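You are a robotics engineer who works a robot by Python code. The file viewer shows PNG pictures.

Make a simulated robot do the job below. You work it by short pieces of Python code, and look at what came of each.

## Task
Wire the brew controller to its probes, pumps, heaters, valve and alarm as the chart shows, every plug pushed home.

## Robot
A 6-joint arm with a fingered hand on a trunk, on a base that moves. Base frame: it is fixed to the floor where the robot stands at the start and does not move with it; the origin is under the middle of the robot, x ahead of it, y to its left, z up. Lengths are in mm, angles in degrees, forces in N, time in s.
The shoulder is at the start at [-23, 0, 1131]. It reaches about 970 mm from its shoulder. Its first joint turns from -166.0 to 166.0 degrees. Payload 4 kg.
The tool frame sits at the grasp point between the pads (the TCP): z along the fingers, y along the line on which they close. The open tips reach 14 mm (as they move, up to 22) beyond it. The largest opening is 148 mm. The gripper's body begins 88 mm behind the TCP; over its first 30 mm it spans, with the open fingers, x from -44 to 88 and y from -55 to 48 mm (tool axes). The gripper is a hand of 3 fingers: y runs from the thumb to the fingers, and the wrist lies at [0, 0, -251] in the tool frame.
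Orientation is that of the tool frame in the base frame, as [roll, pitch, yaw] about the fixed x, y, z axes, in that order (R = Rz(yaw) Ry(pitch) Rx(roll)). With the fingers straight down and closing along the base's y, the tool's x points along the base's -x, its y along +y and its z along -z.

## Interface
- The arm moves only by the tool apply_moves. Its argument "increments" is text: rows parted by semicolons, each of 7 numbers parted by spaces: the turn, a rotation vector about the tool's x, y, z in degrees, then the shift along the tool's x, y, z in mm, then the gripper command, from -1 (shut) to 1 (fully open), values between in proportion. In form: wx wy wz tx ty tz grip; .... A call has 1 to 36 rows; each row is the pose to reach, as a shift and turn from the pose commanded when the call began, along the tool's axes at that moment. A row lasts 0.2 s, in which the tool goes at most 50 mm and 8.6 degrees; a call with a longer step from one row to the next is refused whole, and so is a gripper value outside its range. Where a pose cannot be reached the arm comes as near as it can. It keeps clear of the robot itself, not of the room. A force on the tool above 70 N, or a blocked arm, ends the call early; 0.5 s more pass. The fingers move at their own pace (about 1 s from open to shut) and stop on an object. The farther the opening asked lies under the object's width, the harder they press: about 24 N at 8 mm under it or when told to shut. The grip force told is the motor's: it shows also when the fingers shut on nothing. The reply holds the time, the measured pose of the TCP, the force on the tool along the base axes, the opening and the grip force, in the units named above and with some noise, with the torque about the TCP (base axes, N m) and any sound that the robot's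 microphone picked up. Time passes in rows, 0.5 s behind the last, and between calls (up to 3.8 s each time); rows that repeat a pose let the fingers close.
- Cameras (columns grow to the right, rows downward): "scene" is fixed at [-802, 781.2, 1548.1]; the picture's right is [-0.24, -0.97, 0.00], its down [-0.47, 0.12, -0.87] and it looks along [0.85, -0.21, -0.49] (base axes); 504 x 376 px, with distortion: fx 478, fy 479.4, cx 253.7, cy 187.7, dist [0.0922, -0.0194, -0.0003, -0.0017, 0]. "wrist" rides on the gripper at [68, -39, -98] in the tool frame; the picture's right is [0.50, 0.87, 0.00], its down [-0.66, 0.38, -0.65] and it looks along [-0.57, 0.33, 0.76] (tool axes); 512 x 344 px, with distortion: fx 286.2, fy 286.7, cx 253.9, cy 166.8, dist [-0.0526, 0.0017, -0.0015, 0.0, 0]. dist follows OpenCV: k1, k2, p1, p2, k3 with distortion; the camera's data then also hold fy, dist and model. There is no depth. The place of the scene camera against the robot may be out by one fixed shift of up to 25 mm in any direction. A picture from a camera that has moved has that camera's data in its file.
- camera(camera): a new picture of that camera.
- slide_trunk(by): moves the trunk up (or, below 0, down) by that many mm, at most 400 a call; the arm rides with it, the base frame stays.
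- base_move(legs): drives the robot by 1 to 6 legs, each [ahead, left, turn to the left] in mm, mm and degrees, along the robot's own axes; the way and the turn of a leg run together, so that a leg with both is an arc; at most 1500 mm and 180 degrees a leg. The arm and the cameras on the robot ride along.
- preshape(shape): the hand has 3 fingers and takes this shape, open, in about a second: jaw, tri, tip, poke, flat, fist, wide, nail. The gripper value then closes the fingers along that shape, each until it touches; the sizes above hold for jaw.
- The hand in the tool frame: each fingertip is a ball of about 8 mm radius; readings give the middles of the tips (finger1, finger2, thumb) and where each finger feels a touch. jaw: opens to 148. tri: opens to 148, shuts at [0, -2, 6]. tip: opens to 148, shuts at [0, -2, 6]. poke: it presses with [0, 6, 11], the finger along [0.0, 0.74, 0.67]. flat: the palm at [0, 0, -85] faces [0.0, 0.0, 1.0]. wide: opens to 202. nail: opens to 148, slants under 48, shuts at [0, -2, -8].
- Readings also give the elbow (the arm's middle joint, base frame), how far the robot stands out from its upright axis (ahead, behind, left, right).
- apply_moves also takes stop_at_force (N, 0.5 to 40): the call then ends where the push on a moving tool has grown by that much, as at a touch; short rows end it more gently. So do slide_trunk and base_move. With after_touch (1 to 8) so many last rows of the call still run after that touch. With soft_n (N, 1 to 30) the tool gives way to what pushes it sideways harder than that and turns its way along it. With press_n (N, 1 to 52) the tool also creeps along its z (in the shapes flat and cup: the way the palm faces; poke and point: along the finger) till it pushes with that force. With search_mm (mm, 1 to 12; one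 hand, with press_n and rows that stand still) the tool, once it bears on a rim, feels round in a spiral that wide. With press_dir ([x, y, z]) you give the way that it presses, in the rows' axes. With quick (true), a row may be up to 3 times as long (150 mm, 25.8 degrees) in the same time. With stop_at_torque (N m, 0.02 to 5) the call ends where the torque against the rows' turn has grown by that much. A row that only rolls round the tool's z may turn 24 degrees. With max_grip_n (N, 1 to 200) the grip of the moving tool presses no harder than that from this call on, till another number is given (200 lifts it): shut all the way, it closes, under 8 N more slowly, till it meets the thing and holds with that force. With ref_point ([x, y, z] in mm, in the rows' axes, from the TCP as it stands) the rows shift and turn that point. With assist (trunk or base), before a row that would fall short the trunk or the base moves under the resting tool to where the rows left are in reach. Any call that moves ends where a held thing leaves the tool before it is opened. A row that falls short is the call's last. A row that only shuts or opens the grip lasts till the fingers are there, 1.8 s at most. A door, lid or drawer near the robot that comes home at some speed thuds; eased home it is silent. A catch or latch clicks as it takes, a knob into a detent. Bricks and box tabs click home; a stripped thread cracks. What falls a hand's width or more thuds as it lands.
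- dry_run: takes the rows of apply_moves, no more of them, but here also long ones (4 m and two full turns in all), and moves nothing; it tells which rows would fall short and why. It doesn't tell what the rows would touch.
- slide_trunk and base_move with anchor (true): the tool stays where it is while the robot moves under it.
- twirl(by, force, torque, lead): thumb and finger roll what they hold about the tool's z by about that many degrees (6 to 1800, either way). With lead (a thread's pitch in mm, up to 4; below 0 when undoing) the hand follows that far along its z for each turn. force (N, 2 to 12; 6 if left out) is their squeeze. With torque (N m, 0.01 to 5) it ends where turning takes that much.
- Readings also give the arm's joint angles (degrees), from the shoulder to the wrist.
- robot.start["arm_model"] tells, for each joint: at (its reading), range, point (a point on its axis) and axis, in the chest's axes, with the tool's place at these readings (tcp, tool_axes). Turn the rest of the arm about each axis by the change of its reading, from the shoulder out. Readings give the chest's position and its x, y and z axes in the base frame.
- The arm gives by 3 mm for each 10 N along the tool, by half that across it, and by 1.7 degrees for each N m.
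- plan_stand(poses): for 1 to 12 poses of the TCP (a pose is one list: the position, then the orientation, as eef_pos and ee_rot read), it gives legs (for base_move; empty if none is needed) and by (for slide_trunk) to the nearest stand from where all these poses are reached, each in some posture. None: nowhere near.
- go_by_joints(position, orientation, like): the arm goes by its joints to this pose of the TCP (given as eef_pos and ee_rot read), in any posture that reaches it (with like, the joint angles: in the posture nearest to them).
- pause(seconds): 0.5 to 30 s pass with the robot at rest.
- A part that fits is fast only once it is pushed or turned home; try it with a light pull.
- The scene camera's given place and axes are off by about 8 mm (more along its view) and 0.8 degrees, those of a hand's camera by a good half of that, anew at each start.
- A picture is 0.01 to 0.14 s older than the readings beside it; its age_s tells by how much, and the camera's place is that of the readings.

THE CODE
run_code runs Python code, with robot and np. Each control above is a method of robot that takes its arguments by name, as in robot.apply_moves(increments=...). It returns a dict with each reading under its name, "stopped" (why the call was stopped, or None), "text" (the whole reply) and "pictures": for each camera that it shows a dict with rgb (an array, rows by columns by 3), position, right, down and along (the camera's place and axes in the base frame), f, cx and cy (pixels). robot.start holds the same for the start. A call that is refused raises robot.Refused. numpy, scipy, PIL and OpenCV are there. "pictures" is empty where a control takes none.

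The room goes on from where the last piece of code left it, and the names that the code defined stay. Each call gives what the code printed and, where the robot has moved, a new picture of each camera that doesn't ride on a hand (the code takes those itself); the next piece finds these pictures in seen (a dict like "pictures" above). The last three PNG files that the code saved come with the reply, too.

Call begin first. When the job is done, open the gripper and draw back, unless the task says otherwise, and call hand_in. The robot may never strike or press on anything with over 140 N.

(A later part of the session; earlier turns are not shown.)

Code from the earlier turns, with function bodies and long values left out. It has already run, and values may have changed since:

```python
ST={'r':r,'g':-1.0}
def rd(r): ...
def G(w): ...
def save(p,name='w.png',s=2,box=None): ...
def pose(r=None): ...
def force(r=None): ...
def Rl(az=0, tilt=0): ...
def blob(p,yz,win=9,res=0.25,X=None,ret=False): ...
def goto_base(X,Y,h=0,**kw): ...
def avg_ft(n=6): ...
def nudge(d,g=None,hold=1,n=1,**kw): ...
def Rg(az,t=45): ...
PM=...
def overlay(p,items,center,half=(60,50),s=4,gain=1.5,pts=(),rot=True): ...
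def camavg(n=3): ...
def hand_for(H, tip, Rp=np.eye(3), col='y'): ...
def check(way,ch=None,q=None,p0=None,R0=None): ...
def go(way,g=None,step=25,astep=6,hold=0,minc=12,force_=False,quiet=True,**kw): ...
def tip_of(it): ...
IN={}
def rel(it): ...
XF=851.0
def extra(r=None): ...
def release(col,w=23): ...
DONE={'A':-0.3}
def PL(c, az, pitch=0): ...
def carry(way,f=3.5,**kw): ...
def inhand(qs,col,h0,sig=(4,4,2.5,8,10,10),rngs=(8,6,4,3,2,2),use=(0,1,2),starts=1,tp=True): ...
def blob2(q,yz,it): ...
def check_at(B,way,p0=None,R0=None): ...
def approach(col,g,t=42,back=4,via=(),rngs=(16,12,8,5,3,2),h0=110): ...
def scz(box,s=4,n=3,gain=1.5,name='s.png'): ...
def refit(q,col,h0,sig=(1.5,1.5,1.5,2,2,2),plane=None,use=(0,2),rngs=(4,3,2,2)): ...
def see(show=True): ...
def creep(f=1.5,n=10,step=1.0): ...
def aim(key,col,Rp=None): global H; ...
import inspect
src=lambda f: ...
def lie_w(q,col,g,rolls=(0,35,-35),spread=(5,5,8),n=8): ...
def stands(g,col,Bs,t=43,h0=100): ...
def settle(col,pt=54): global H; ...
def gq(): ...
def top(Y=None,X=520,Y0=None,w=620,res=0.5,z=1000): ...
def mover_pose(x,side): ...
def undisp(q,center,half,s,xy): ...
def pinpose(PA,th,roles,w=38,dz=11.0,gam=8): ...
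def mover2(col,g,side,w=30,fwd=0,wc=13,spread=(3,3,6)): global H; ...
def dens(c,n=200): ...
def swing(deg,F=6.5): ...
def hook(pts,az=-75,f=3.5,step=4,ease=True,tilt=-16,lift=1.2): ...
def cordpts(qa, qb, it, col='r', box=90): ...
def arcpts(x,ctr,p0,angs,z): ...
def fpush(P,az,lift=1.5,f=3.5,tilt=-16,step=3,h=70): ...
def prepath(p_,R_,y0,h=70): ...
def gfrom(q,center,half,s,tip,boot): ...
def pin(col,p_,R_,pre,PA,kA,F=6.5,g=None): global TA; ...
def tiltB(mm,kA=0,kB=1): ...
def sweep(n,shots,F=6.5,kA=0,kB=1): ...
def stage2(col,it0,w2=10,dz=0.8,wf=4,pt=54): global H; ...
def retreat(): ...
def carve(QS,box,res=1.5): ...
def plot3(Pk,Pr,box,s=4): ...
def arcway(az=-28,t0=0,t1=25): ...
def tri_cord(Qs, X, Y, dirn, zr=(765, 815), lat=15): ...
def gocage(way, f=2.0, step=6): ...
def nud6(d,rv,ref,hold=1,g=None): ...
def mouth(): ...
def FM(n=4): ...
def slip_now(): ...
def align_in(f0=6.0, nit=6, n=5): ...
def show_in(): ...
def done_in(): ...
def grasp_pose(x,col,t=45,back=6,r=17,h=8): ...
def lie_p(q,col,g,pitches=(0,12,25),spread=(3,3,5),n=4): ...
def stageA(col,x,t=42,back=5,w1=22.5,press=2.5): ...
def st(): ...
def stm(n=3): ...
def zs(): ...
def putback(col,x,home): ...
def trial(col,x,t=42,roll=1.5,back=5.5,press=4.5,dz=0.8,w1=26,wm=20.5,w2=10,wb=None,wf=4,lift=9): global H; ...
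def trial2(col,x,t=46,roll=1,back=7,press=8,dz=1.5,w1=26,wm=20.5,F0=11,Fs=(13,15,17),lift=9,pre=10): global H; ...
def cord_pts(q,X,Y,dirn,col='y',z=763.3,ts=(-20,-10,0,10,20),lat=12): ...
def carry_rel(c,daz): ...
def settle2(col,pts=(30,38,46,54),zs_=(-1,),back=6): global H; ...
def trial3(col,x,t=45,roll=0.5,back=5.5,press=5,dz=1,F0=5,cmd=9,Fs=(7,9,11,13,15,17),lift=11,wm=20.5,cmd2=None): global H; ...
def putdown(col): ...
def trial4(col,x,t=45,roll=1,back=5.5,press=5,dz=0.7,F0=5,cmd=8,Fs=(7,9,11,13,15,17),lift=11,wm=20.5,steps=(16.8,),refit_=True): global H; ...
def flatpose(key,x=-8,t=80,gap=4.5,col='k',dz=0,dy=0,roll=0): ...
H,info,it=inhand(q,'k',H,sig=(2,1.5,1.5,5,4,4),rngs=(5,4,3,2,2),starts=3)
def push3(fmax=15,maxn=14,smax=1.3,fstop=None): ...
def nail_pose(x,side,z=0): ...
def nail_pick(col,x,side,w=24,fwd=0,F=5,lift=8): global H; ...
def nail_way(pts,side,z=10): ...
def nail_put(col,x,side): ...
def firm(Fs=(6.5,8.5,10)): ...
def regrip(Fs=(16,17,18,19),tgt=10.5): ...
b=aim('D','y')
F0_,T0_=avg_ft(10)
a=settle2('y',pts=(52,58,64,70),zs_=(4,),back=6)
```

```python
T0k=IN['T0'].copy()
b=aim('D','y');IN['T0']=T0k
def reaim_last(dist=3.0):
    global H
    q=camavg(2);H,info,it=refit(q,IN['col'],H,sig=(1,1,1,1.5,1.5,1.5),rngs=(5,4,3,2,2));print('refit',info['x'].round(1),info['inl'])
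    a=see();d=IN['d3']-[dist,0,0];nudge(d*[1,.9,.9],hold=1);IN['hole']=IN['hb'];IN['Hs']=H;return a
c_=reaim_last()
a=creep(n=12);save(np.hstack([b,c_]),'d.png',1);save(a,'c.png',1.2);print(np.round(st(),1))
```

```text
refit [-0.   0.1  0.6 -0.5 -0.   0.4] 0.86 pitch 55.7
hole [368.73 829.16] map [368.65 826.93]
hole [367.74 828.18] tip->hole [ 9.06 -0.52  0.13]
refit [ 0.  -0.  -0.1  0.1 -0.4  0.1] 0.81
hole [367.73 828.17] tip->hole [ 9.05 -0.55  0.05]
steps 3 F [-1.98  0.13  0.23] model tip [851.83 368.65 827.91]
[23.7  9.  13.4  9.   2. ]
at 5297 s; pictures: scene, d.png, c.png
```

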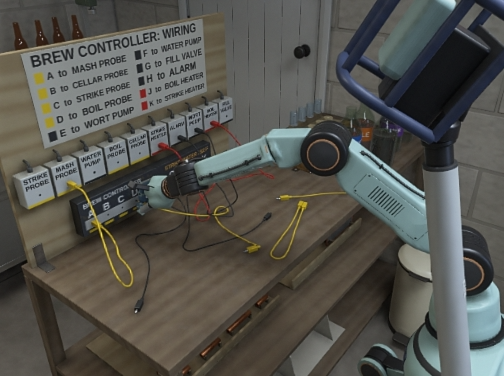

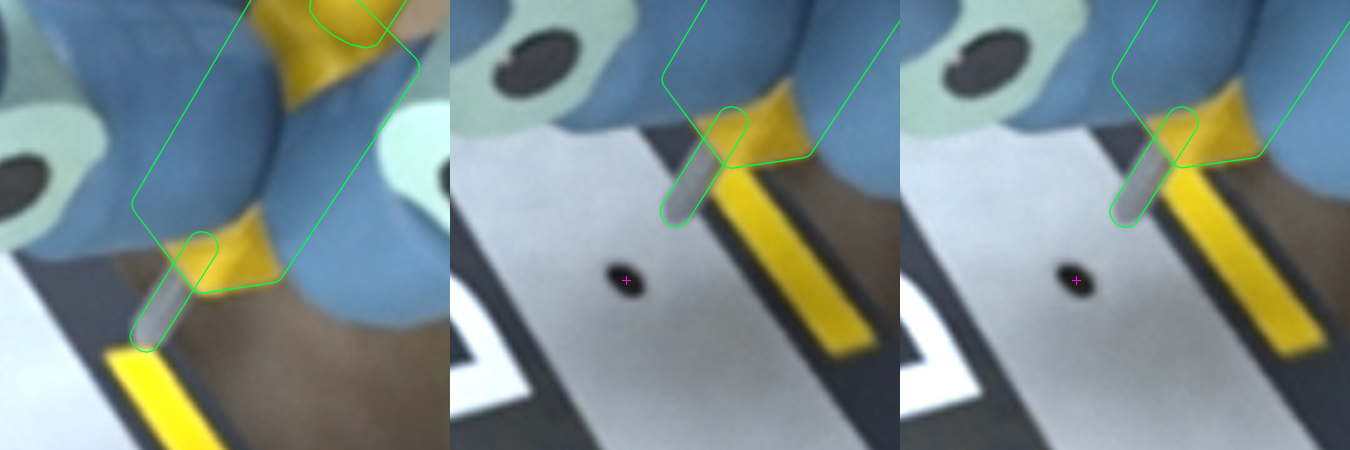

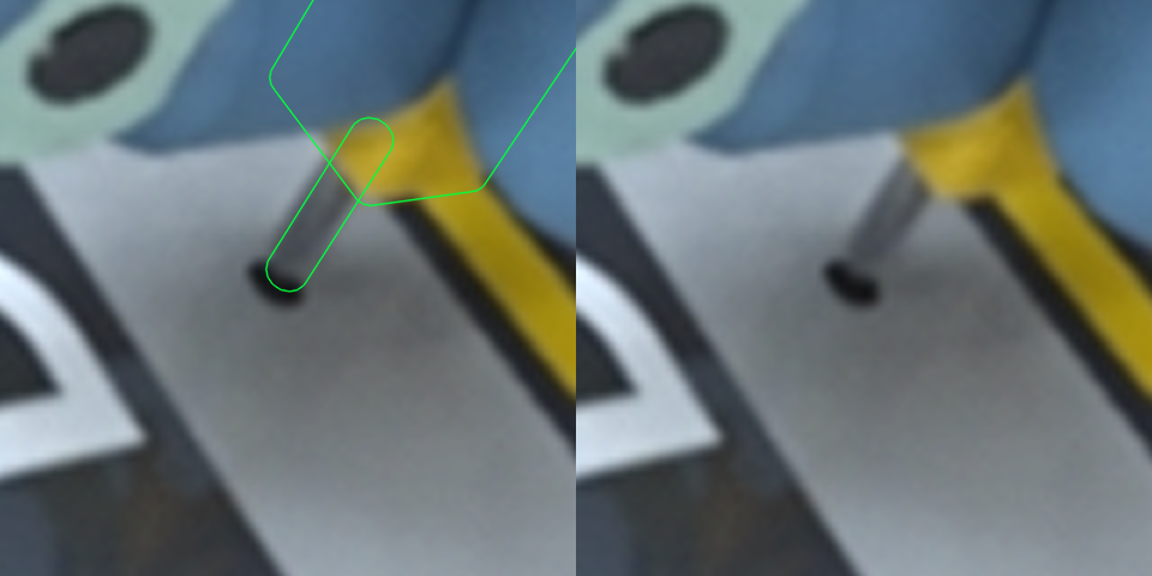

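```python
q=camavg(4);H2,info,it=refit(q,'y',H,sig=(1.5,1.5,1.5,2,2,2),plane=XF,rngs=(4,3,2,2));t=tip_of(it)
b=blob2(q,IN['hole'],it);b=blob2(q,b,it);print(info['x'].round(1),info['inl'],'tip',t,'hole',b,IN['hole'],np.round(st(),1))
save(np.hstack([overlay(q,[it],t,(30,30),9,gain=2,pts=[np.r_[XF,IN['hole']]]),overlay(q,[],t,(30,30),9,gain=2,pts=[np.r_[XF,IN['hole']+[2,0]],np.r_[XF,IN['hole']+[0,2]]])]),'c.png',1)
print(PM['y'])
```

```text
[-0.5 -0.   0.1  0.2 -0.8  0.2] 0.78 tip [851.33 368.75 828.39] hole [369.4  829.24] [367.73 828.17] [23.7  9.  13.4  9.   2. ]
{'L': 27.2, 'W': 12.3, 'H': 11.8, 'pl': 13.6, 'pw': 3.0, 'ph': 3.5, 'bl': 10, 'bd': 7}
at 5297 s; pictures: c.png
```

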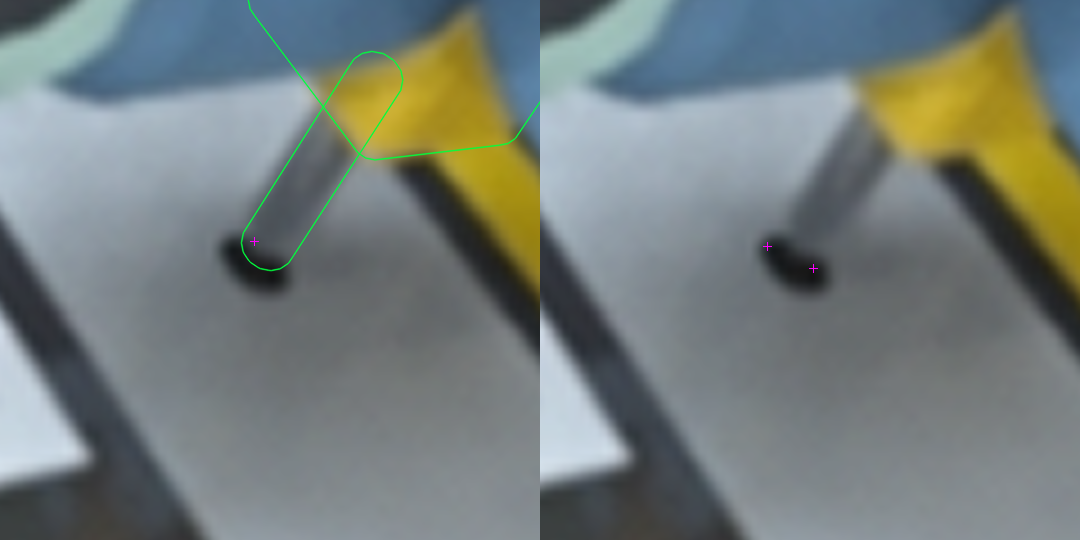

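```python
H=H2;IN['Hs']=H;IN['hole']=np.array([369.3,829.2])
nudge([-1.8,0,0],hold=1);nudge([0,0.9,1.3],hold=2)
a=creep(n=10);save(a,'c.png',1.2);print(np.round(st(),1))
```

```text
steps 4 F [-1.69  0.46 -0.14] model tip [853.55 369.4  829.55]
[24.5  9.5 13.2  8.7  2. ]
at 5303 s; pictures: scene, c.png
```

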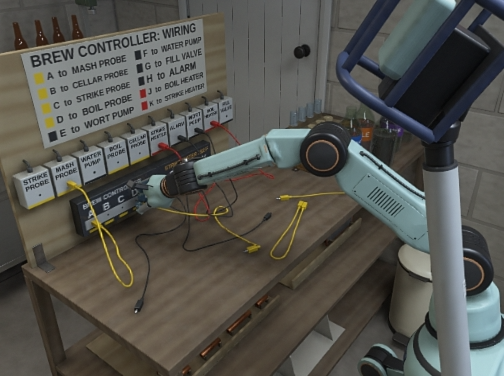

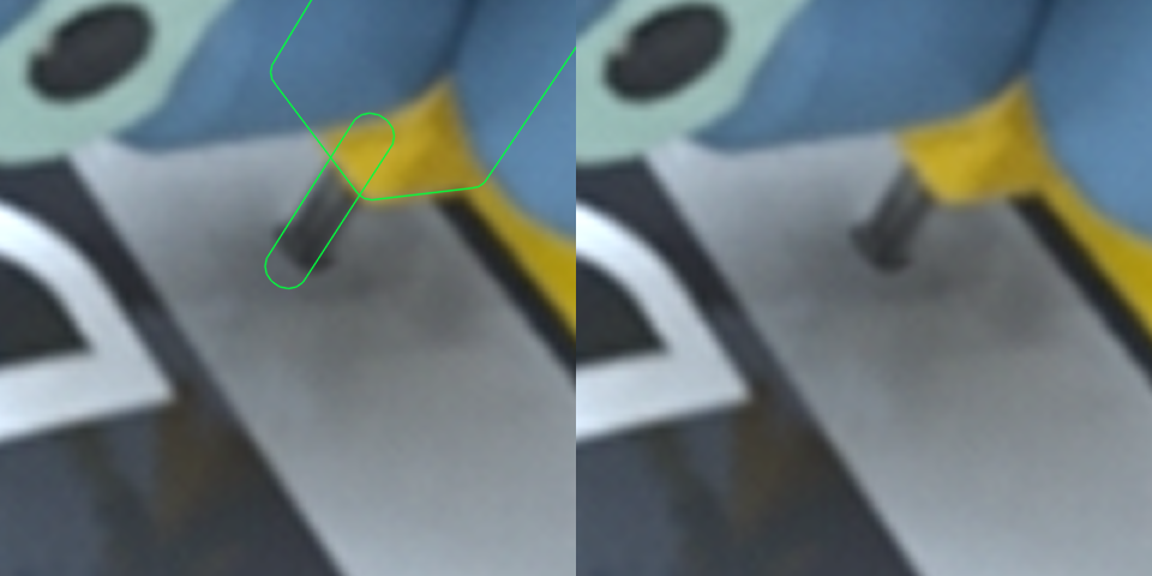

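```python
align_in(f0=4,nit=7,n=3)
print(push3(fmax=13,maxn=14,fstop=12))
save(show_in(),'c.png',1.1)
```

```text
al x 2.5 F[-1.2  0.4  0. ] M[10. 10. -5.] [0. 0. 0.]
 al x 2.5 F[-1.3  0.3  0.1] M[-4. 15. -4.] [0. 0. 0.]
 al x 3.1 F[-1.9  0.3  0.4] M[  7.  19. -20.] [0. 0. 0.]
 al x 4.9 F[-2.3  0.3  1.2] M[  3.  25. -14.] [0. 0. 0.]
 al x 4.4 F[-3.5  0.2  1.3] M[ 2. 29. -7.] [0. 0. 0.]
 al x 6.2 F[-2.4  0.4  1.1] M[ 1. 17.  7.] [0.  1.5 0. ]
 al x 6.3 F[-3.1  0.5  1.1] M[15.  3. -3.] [0.  1.5 0. ]
 F[-6.6 -0.3  0.9] M[-29.  -0.] gap 8.7 (0.92) slip 0.1 sep 22.5 D 7.9 grip 13.8/18.7 
 F[-6.7 -0.2  1. ] M[-37.  11.] gap 8.7 (0.92) slip 0.2 sep 22.5 D 7.9 grip 13.7/18.7 
 F[-6.2 -0.9  0.4] M[-30.  53.] gap 6.0 (0.88) slip 0.1 sep 22.5 D 8.6 grip 13.8/19.2 
 F[-8.2 -0.2  0.7] M[-13.  27.] gap 6.0 (0.87) slip 0.2 sep 22.5 D 7.7 grip 13.7/18.7 
 F[-8.   0.1  0.8] M[-15. -17.] gap 5.1 (0.91) slip 0.2 sep 21.2 D 7.7 grip 13.7/18.8 
 F[-10.3  -0.2  -0.1] M[-46.  -6.] gap 4.9 (0.85) slip -0.1 sep 21.2 D 7.7 grip 13.7/19.0 
 F[-11.8  -0.6   0. ] M[-29.  18.] gap 5.2 (0.95) slip 0.2 sep 22.0 D 8.0 grip 13.7/18.5 
 F[-10.3  -0.5   1. ] M[-6. 36.] gap 4.2 (0.86) slip 0.6 sep 22.0 D 8.0 grip 14.2/19.2 
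 F[-11.7   0.2  -0.5] M[-48. -25.] gap 3.3 (0.91) slip 0.4 sep 22.0 D 8.1 grip 15.0/19.0 
 F[-11.5  -0.4  -0.1] M[-43.  21.] gap 3.4 (0.91) slip 0.5 sep 22.0 D 7.6 grip 14.3/19.0 
 F[-8.  -1.1  0.3] M[ -2. -10.] gap 1.4 (0.86) slip 1.0 sep 22.0 D 7.6 grip 14.4/18.6 
 F[-8.3 -0.5  0.4] M[-35. -28.] gap -0.5 (0.85) slip 0.7 sep 22.0 D 7.6 grip 14.4/19.1 
 F[-8.7 -0.2 -0.9] M[-33.  -4.] gap -0.9 (0.86) slip 0.7 sep 22.0 D 7.6 grip 14.0/19.5 
 F[-11.1  -0.4   0.1] M[-11.   4.] gap -1.7 (0.92) slip 0.5 sep 22.0 D 7.6 grip 14.3/18.2 
open
at 5354 s; pictures: scene, c.png
```

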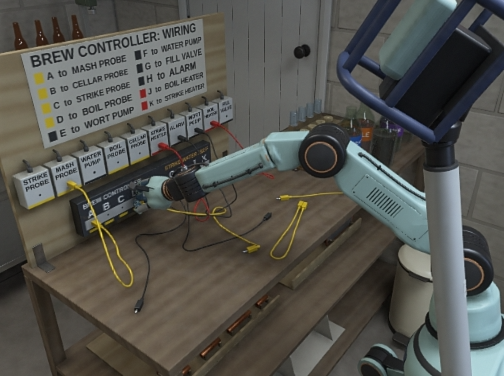

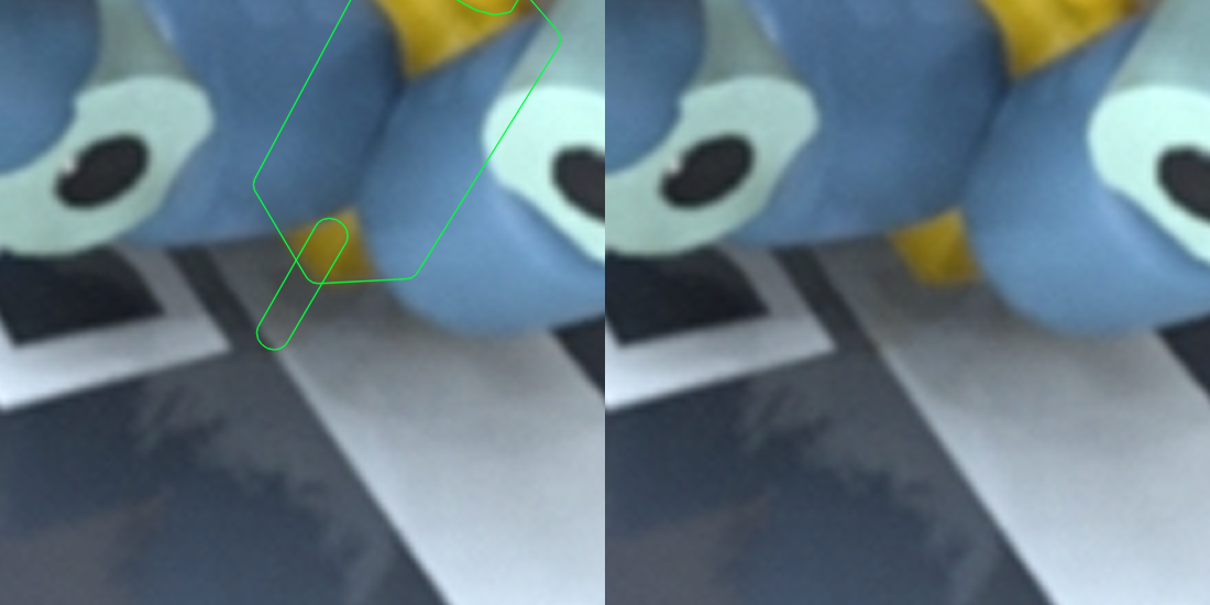

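```python
def seat(fmax=15,n=5):
    for i in range(n):
        nudge([0.7,0,0],hold=1);F_,M_=FM(2);gap,inl,s=slip_now();v=st()
        print(' F%s gap %.1f (%.2f) slip %.1f sep %.1f D %.1f x %.1f'%(F_.round(1),gap,inl,s,v[0],v[1],pose()[0][0]),extra() or '')
        if F_[0]<-fmax: break
    rel(IN['it2'])
seat()
save(show_in(),'c.png',1.1)
```

```text
F[-13.5  -1.4   0.3] gap -0.6 (0.95) slip 2.8 sep 22.0 D 7.6 x 831.4 
 F[-13.8  -1.2   0.5] gap -0.5 (0.96) slip 3.0 sep 22.0 D 7.6 x 831.4 
 F[-15.3  -0.2   0.2] gap -0.5 (0.96) slip 3.1 sep 22.0 D 7.6 x 831.6 
  tips [array([-6.2,  1.1, 10.6]), array([ -6.4, -10.5,   4.9]), array([-5.4, 11.2,  1.3])] touch [array([-4. , -0.5,  4.2]), array([-6.7, -5.6,  3.5]), array([-5.3,  6.2,  2.6])] F [-15.45  -0.29  -0.1 ] w 14.7 19.5
at 5359 s; pictures: scene, c.png
```

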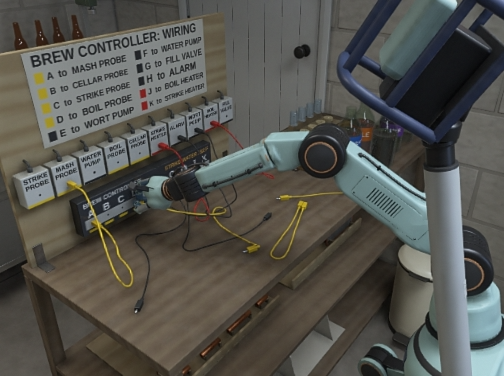

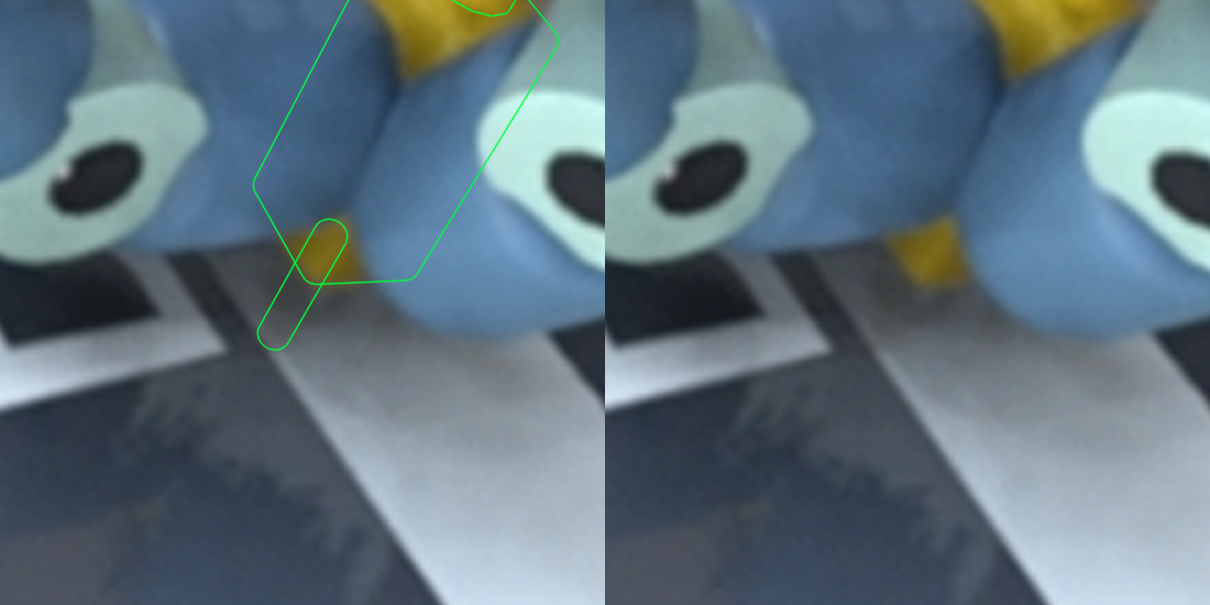

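```python
done_in();nudge([0,0,0],hold=0,max_grip_n=200);print(DONE.keys())
```

```text
opened [0.04 0.26 0.28] None
gap 0.1 [369.06 828.51   0.89  -0.2    3.03] hole [369.07 828.75] 7.2 0.92 0.06 0.55
dict_keys(['A', 'MASH PROBE', 'F', 'K', 'J', 'H', 'G', 'E', 'STRIKE HEATER', 'BOIL HEATER', 'ALARM', 'WORT PUMP', 'D'])
at 5367 s; pictures: scene, w.png
```

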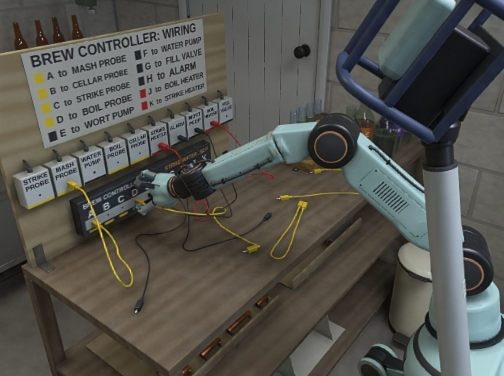

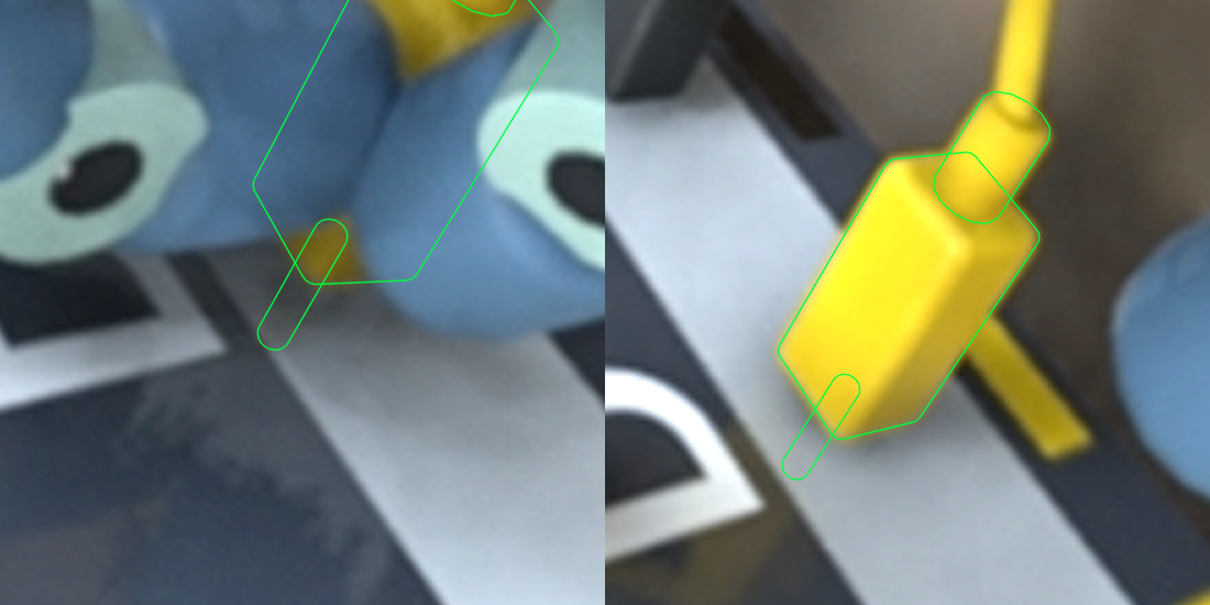

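```python
retreat()
go([((500,250,1010),Rg(0,10))],g=1,step=35)
q=top(Y=250,X=480,w=560,res=0.5,z=1000);scz((100,130,340,300),s=4.5)
```

```text
at 5378 s; pictures: scene, o.png, s.png
```

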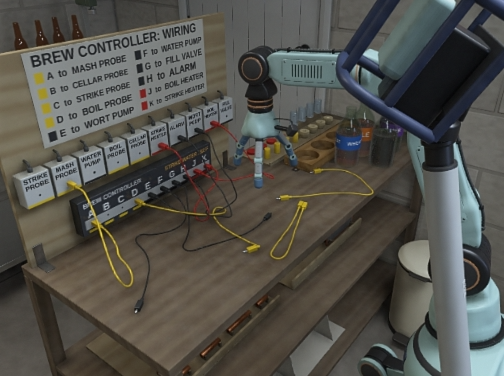

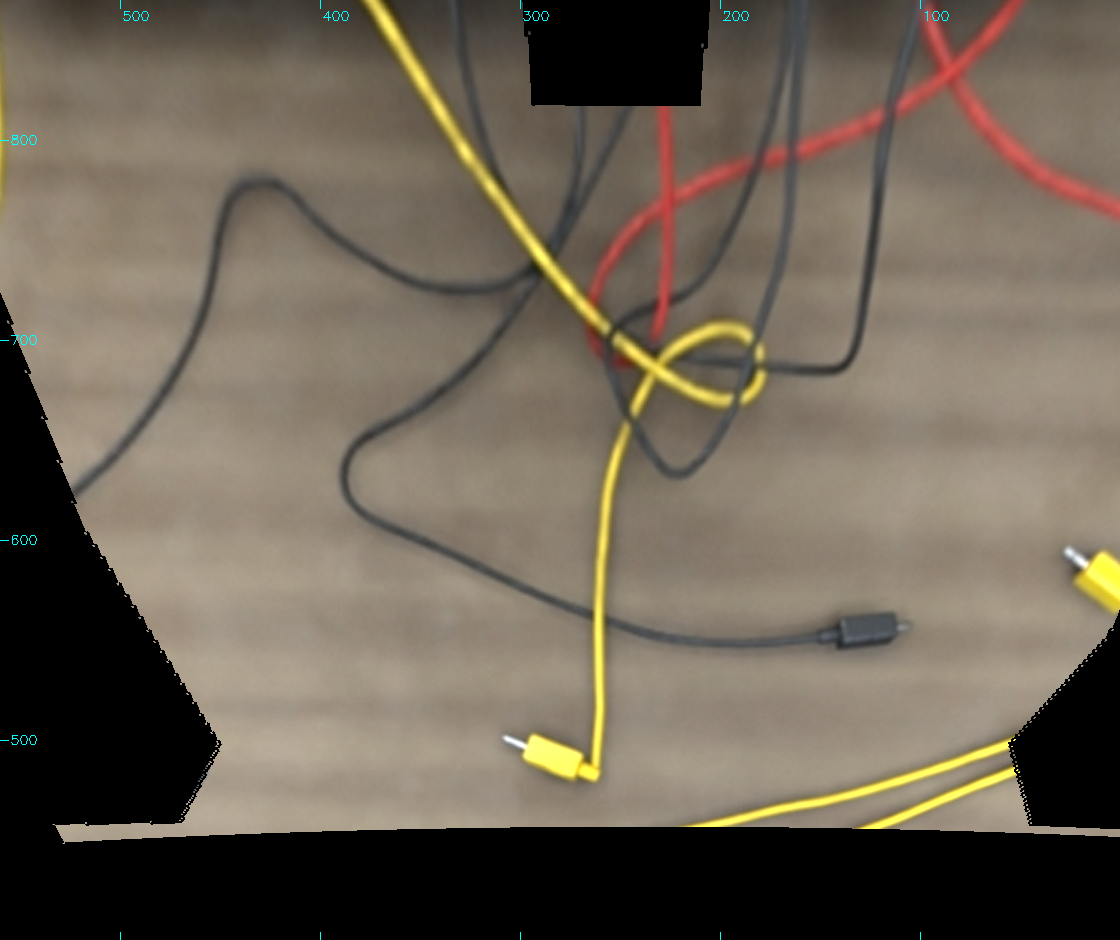

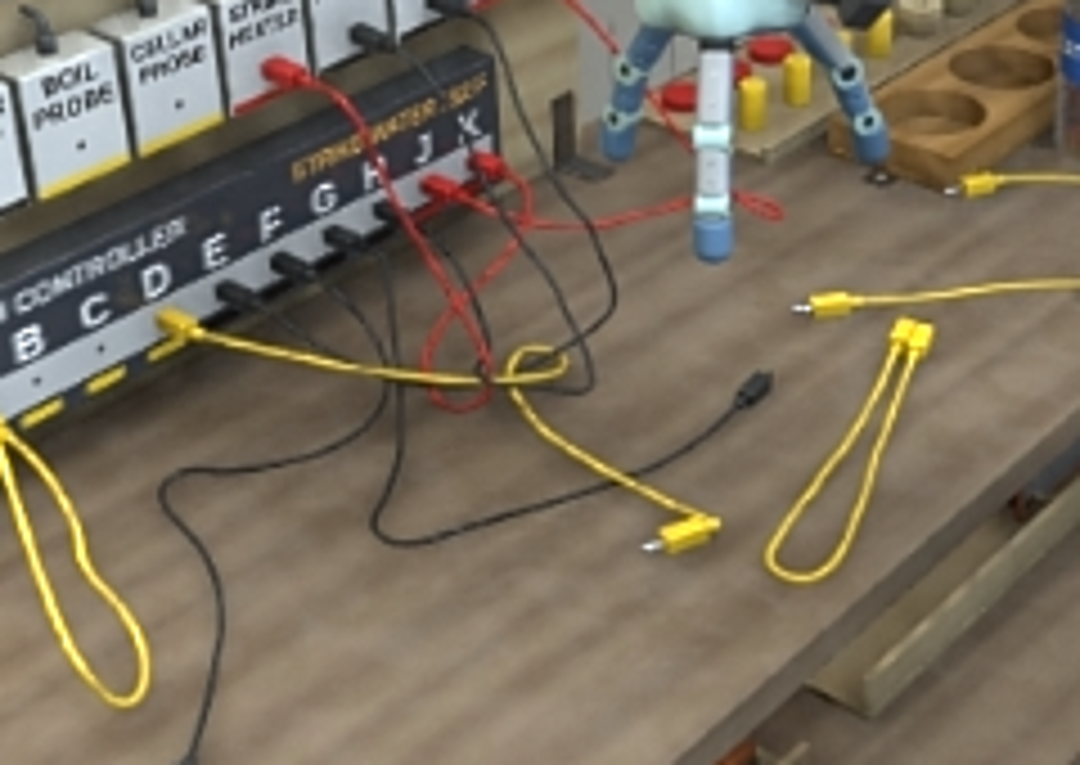

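```python
def nail_hover(col,g,side,via=(),spread=(5,5,8)):
    pg,R=nail_pose(g,side)
    go(list(via)+[(pg+[0,0,120],R),(pg+[0,0,50],R)],g=G(60),step=30,astep=8,hold=3)
    q=camavg(3);x,info,it=lie_w(q,col,g,rolls=(0,),n=6,spread=spread)
    a=overlay(q,[it],it[1],(100,90),3,gain=1.6)
    if info['inl']<0.8: save(a,'c.png',1);raise RuntimeError('poor fit')
    return x[:3],a
def shape(s):
    r=rd(robot.preshape(shape=s));ST['g']=1
shape('nail')
g=(492,284,68)
wayB=nail_way([(495,300,70),(510,345,80),(555,400,90),(610,440,95)],-1,z=22)
pg,R=nail_pose(g,-1)
print(check([((490,270,930),Rl(50,0)),(pg+[0,0,120],R),(pg,R)]+wayB))
x,a=nail_hover('y',g,-1,via=[((490,270,930),Rl(50,0))])
b=nail_pick('y',x,-1)
save(np.hstack([a,b]),'c.png',1)
```

```text
{'air': 546, 'amber': 687, 'stout': 796, 'pale': 591, 'wheat': 487, 'panel': 176, 'table': 5, 'lim': 15, 'j6': 50, 'err': np.float64(0.2), 'q': array([ -27.,   38.,   56.,   -7.,   74., -156.])}
lie [491.1 281.4  69.1   5. ] 0.92 0.1 65
  tips [array([-17.7,  12.6,   0.6]), array([16.5, 13. ,  0.7]), array([ -0.1, -17.9,   0.8])] touch [None, None, None] F [1.1  0.29 0.3 ] w 24.3 0.0
  tips [array([-17.8,  12.5,   0.2]), array([16.4, 12.9,  0.3]), array([ -0.1, -18. ,   0.4])] touch [array([-16.3,  11.1,  -6. ]), array([16.4, 12.9, -7.7]), array([ -0.2, -16.6,  -6.7])] F [0.1  0.05 2.69] w 24.3 0.3
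  tips [array([-13.4,  11.2,   1.7]), array([12.7,  9.3,  2. ]), array([ -0.8, -14. ,   0.8])] touch [array([-10. ,   6.8,  -0.3]), array([10.3,  3.5, -1.6]), array([  0.4, -10.3,  -0.1])] F [ 0.1  -0.62  2.51] w 18.6 5.2
None [27.1 24.5 17.6  4.2  3. ]
at 5391 s; pictures: scene, c.png
```

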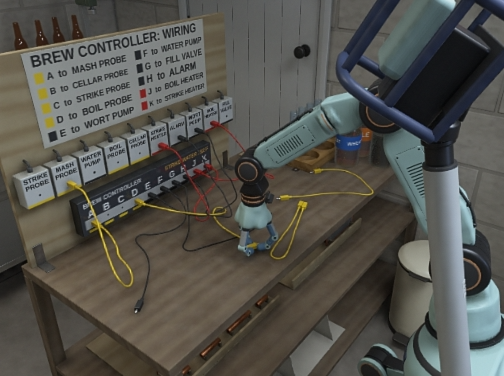

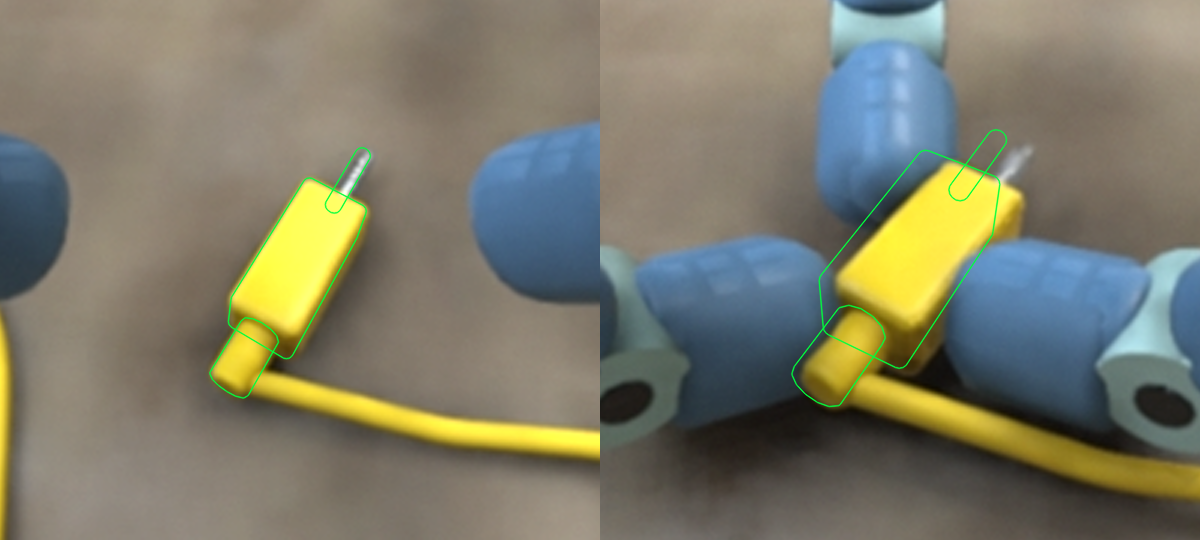

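```python
wayB=nail_way([(497,305,72),(525,365,85),(565,415,95),(605,440,98,14)],-1,z=22)
r=go(wayB,step=10,astep=4,hold=2,stop_at_force=2.5);print(r['stopped'],force(),np.round(st(),1))
xP2,a=nail_put('y',(605,440,98),-1)
go([((540,380,900),Rl(70,0)),((490,300,980),Rl(20,-3))],g=1,step=30,astep=8);shape('tip')
q=top(Y=280,X=490,w=620,res=0.5,z=1000)
```

```text
None [0.05 0.09 0.16] [27.1 24.5 17.6  3.6  3. ]
lie [603.  443.2  98.5  -1.3] 1.0 0.06 67
at 5413 s; pictures: scene, o.png
```

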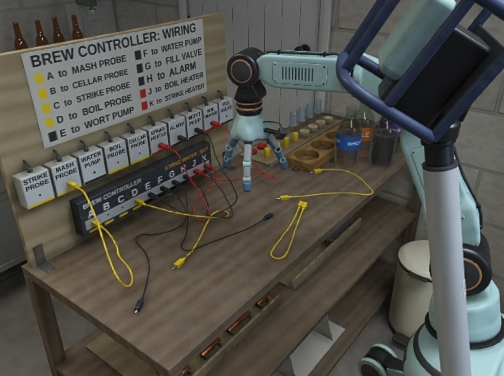

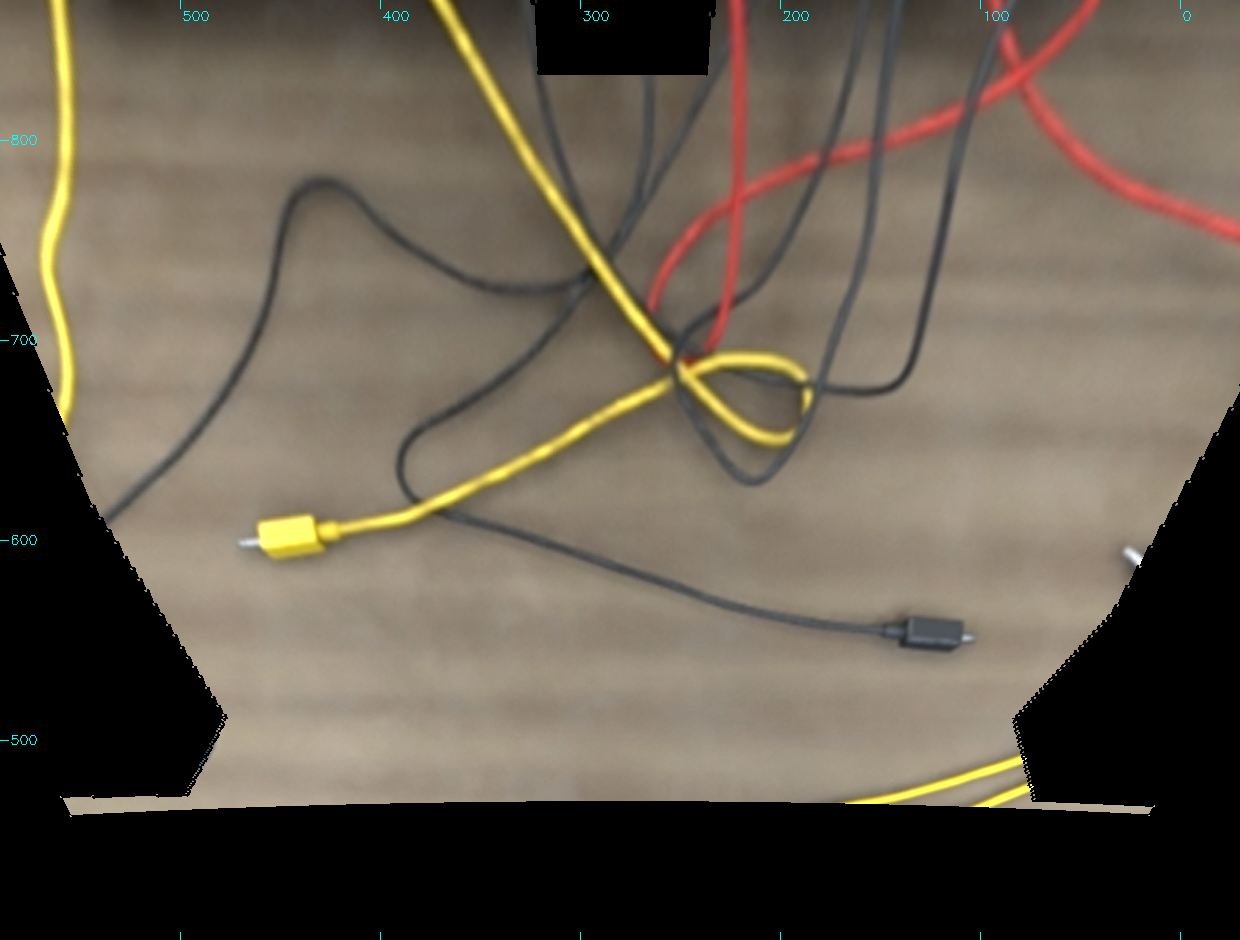

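```python
xk,info,it=lie_w(q,'k',(553,123,-94),rolls=(0,),n=6)
stands(xk[:3],'k',[(70,200),(70,280),(70,360),(70,440),(30,280),(30,360)],t=45,h0=80)
```

```text
lie [552.4 127.2 -95.9   8. ] 1.0 0.23 26
(70, 200) {'panel': 202, 'table': 10, 'lim': -23, 'j6': 59, 'err': np.float64(0.3), 'q': array([-12.,  22.,  97., -48.,  72., 195.])}
(70, 280) {'panel': 202, 'table': 10, 'lim': -18, 'j6': 58, 'err': np.float64(0.3), 'q': array([ -3.,  21., 100., -51.,  66., 190.])}
(70, 360) {'panel': 202, 'table': 10, 'lim': -12, 'j6': 56, 'err': np.float64(0.3), 'q': array([  6.,  21.,  99., -53.,  59., 184.])}
(70, 440) {'panel': 202, 'table': 10, 'lim': -5, 'j6': 52, 'err': np.float64(0.3), 'q': array([ 15.,  23.,  96., -54.,  54., 178.])}
(30, 280) {'panel': 202, 'table': 10, 'lim': -14, 'j6': 59, 'err': np.float64(0.3), 'q': array([ -3.,  26.,  90., -50.,  68., 186.])}
(30, 360) {'panel': 202, 'table': 10, 'lim': -8, 'j6': 57, 'err': np.float64(0.3), 'q': array([  6.,  26.,  90., -51.,  62., 181.])}
at 5413 s; pictures: none, as the robot has not moved
```

```python
stands(xk[:3],'k',[(70,520),(70,580),(30,520),(30,580)],t=45,h0=80)
Rn=Rg(0,57)
for B in [(70,143),(100,143),(100,220),(100,300)]:
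    print(B,check_at(B,[((600,B[1]/2,1000),Rg(0,35)),((760,-37,970),Rn),((828,-37,968),Rn)]))
```

```text
(70, 520) {'panel': 202, 'table': 10, 'lim': 2, 'j6': 48, 'err': np.float64(0.3), 'q': array([ 24.,  27.,  90., -53.,  49., 170.])}
(70, 580) {'panel': 202, 'table': 10, 'lim': 9, 'j6': 46, 'err': np.float64(0.3), 'q': array([ 29.,  31.,  83., -51.,  46., 163.])}
(30, 520) {'panel': 202, 'table': 10, 'lim': 6, 'j6': 51, 'err': np.float64(0.3), 'q': array([ 22.,  32.,  80., -50.,  53., 166.])}
(30, 580) {'panel': 202, 'table': 10, 'lim': 13, 'j6': 49, 'err': np.float64(0.3), 'q': array([ 28.,  36.,  73., -47.,  51., 159.])}
(70, 143) {'panel': 20, 'table': 190, 'lim': 26, 'j6': 24, 'err': np.float64(0.3), 'q': array([20., 23., 69., 49., 26.,  7.])}
(100, 143) {'panel': 20, 'table': 190, 'lim': 26, 'j6': 24, 'err': np.float64(0.3), 'q': array([22., 19., 78., 56., 25., -1.])}
(100, 220) {'panel': 20, 'table': 190, 'lim': 26, 'j6': 32, 'err': np.float64(0.3), 'q': array([29., 24., 69., 59., 32., -4.])}
(100, 300) {'panel': 20, 'table': 190, 'lim': 26, 'j6': 40, 'err': np.float64(0.0), 'q': array([36., 33., 55., 58., 41., -3.])}
at 5413 s; pictures: none, as the robot has not moved
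```

```python
go([((450,200,1000),Rg(0,15))],g=1,step=35,astep=8)
goto_base(30,560)
x,a=approach('k',xk[:3],t=45,back=5.5,h0=80,via=[((480,380,980),Rg(-45,30))])
save(a,'c.png',1)
```

```text
base [ 28.7  557.64   0.35]
far [ 555.45  123.52 -103.24] 0.59 0.42
near [ 555.71  124.38 -103.43] 0.7 0.42
at 5427 s; pictures: scene, c.png
```

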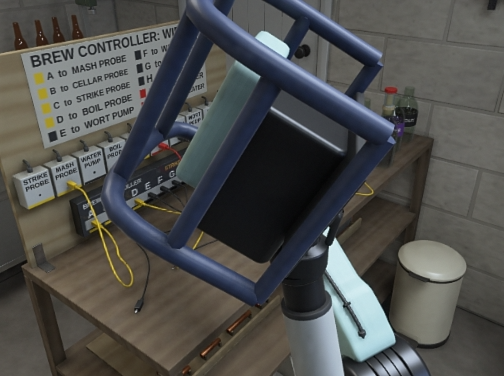

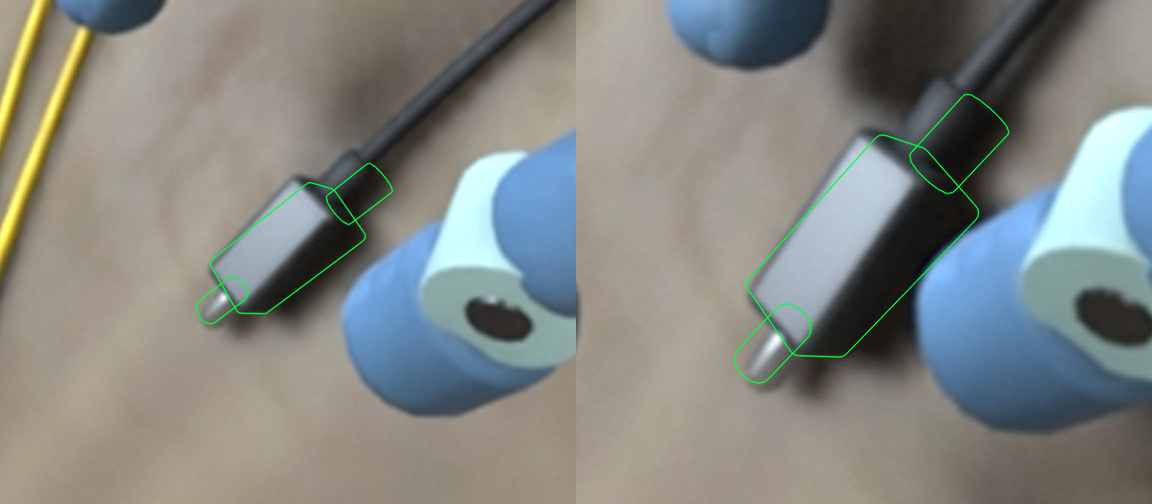

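```python
q=camavg(4);x,info,it=lie_w(q,'k',(553.5,124,-95),rolls=(0,),n=12,spread=(1.5,1.5,3))
save(overlay(q,[it],it[1],(72,63),5,gain=1.6),'c.png',1)
```

```text
lie [555.  124.7 -94.3  -3.5] 0.82 0.04 54
at 5427 s; pictures: c.png
```

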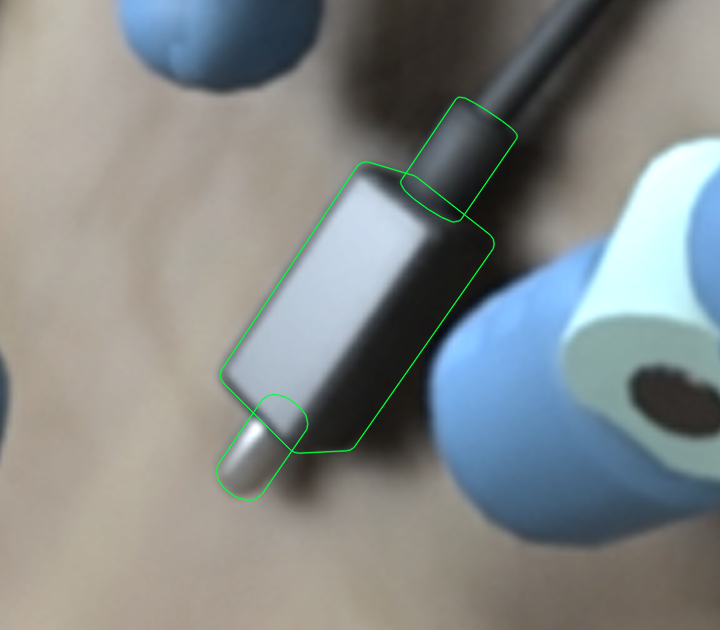

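```python
trial4('k',x[:3],Fs=())
v=st()
if v[4]>=2 and v[0]>21.3: firm()
a=settle2('k',pts=(50,56,62,68),zs_=(3,),back=6);save(a,'c.png',1.2)
```

```text
t45 roll1 back5.5 press5 F0 5 -> weak
     s1[z 1.4 3.0 sep 31.2 D 27.5 w 21.1 F 0.0 n1 Fz 5]
     w16.8[z 3.3 3.7 sep 26.3 D 21.6 w 18.1 F 4.7 n2 Fz 3]
     c1[z 4.4 3.8 sep 24.0 D 14.8 w 15.1 F 5.1 n2 Fz 5]
     up[z 10.0 10.5 sep 25.2 D 18.7 w 16.3 F 2.8 n2 Fz 0]
  G3 [25.2 17.3 15.4  3.8  2. ]
  F 6.5 [26.2 17.8 14.7  2.8  2. ]
  F 8.5 [26.1 17.9 16.3  4.   2. ]
  F 10 [25.2 16.8 15.4  4.2  2. ]
  try 50 3 pitch 46.3 [ 3.2  0.7  0.3  2.3 -3.7 -1.5] 0.84 0.07 28
  try 56 3 pitch 48.2 [ 3.9  0.5  1.2  3.4 -7.8 -2.4] 0.83 0.11 25
  try 62 3 pitch 59.6 [-4.1  0.9 -0.3 -2.2 -1.8  6.7] 0.6 0.38 24
  try 68 3 pitch 63.1 [ 1.5  1.  -2.1  0.7 -4.8 -2.5] 0.56 0.41 23
pitch 46.3
  tips [array([-0.9,  1. , 16.9]), array([ -9.7, -13.1,   3.7]), array([-11.3,  12. ,   2.7])] touch [None, array([-9.8, -6.2,  2.4]), array([-11.2,   6.4,   2.7])] F [ 0.18 -0.01 -0.25] w 15.4 4.3
at 5454 s; pictures: scene, c.png
```

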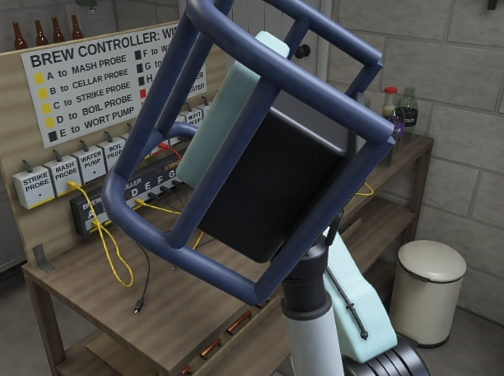

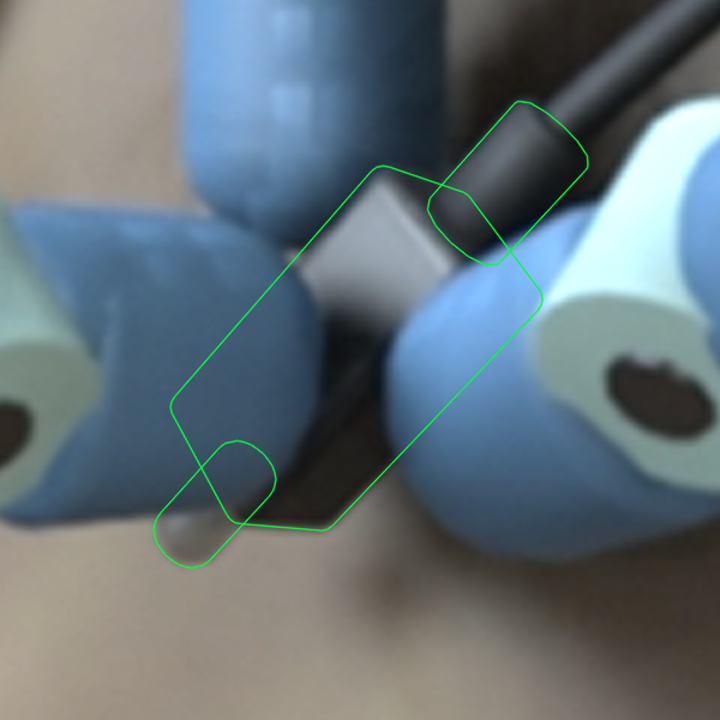

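```python
regrip(Fs=(11.5,13,14.5,16,17,18,19),tgt=10)
for i in range(3): nudge([0,0,.2],hold=5);print(np.round(stm(2),1))
a=settle2('k',pts=(50,56,62,68),zs_=(3,),back=4.5);save(a,'c.png',1.2)
```

```text
lim 11.5 [25.8 15.7 15.3  5.2  2. ]
 lim 13 [25.4 14.4 15.3  5.8  2. ]
 lim 14.5 [23.8 12.8 14.6  6.2  2. ]
 lim 16 [23.8 10.9 14.3  7.2  2. ]
 lim 17 [22.9  9.7 13.8 12.1  3. ]
[22.9 10.5 14.3 12.   3. ]
[22.9 10.5 14.3 11.9  3. ]
[22.9 10.5 14.7 12.1  3. ]
  try 50 3 pitch 50.6 [ 1.  -0.2 -0.5  0.1  0.6 -1.5] 0.84 0.08 28
  try 56 3 pitch 52.2 [ 1.8 -0.3  0.3  0.8 -3.7 -2.6] 0.82 0.07 28
  try 62 3 pitch 53.9 [ 2.5 -0.4  1.4  1.2 -7.9 -3.6] 0.83 0.12 26
  try 68 3 pitch 56.8 [  6.4  -1.2   0.5   5.6  -9.6 -11.8] 0.74 0.2 24
pitch 50.6
  tips [array([-6.2,  0.8, 13.2]), array([ -8.5, -10.7,   3.3]), array([-9.7, 12.1,  2.7])] touch [array([-1.1, -4.8,  5.8]), array([-9. , -6.3,  3. ]), array([-9.8,  7.5,  2.1])] F [ 0.01 -0.32  0.09] w 14.7 12.0
at 5473 s; pictures: scene, c.png
```

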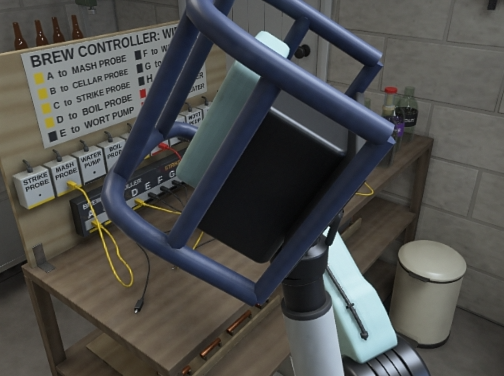

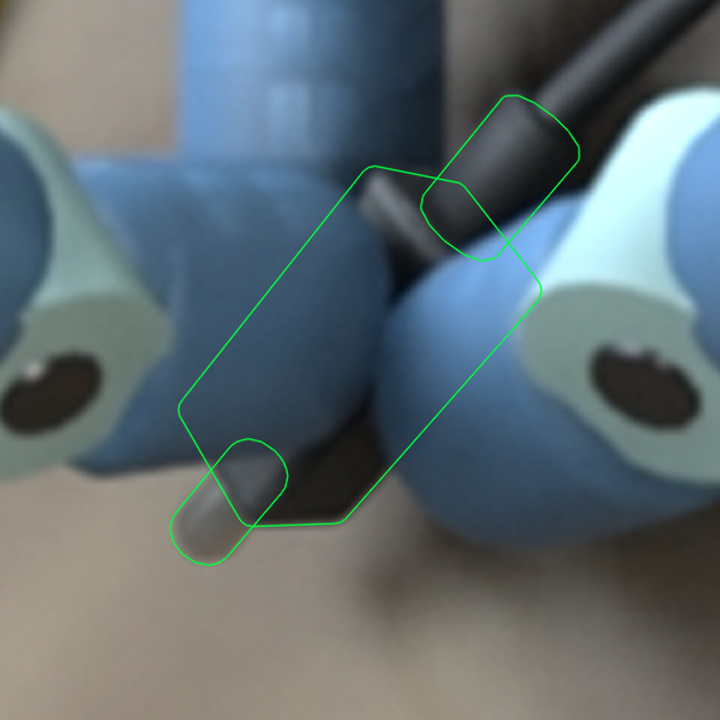

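```python
way=[PL((560,105,790),-85,8),PL((585,70,798),-55,14)]
print(check(way));carry(way,f=2.5);print(np.round(st(),1),force())
print(check_at((70,150),[way[-1]],p0=way[-1][0],R0=way[-1][1]))
r=goto_base(70,150,anchor=True);print(pose()[0],way[-1][0],np.round(st(),1),force())
scz((100,110,340,290),s=4.5)
```

```text
{'air': 438, 'amber': 568, 'stout': 681, 'pale': 463, 'wheat': 359, 'panel': 201, 'table': 25, 'lim': 19, 'j6': 27, 'err': np.float64(0.1), 'q': array([40., 31., 75., -3., 28., 79.])}
[22.5 10.6 14.6 11.7  3. ] [ 0.17 -0.76  0.3 ]
{'panel': 207, 'table': 46, 'lim': 10, 'j6': 40, 'err': np.float64(0.0), 'q': array([ -6.,   6., 113., -55.,  40., 161.])}
base [ 70.48 149.77   0.45]
[580.06  77.42 813.  ] [580.88  75.89 811.35] [23.6 11.8 15.   8.   2. ] [ 0.9  -0.31 -0.1 ]
at 5485 s; pictures: scene, s.png
```

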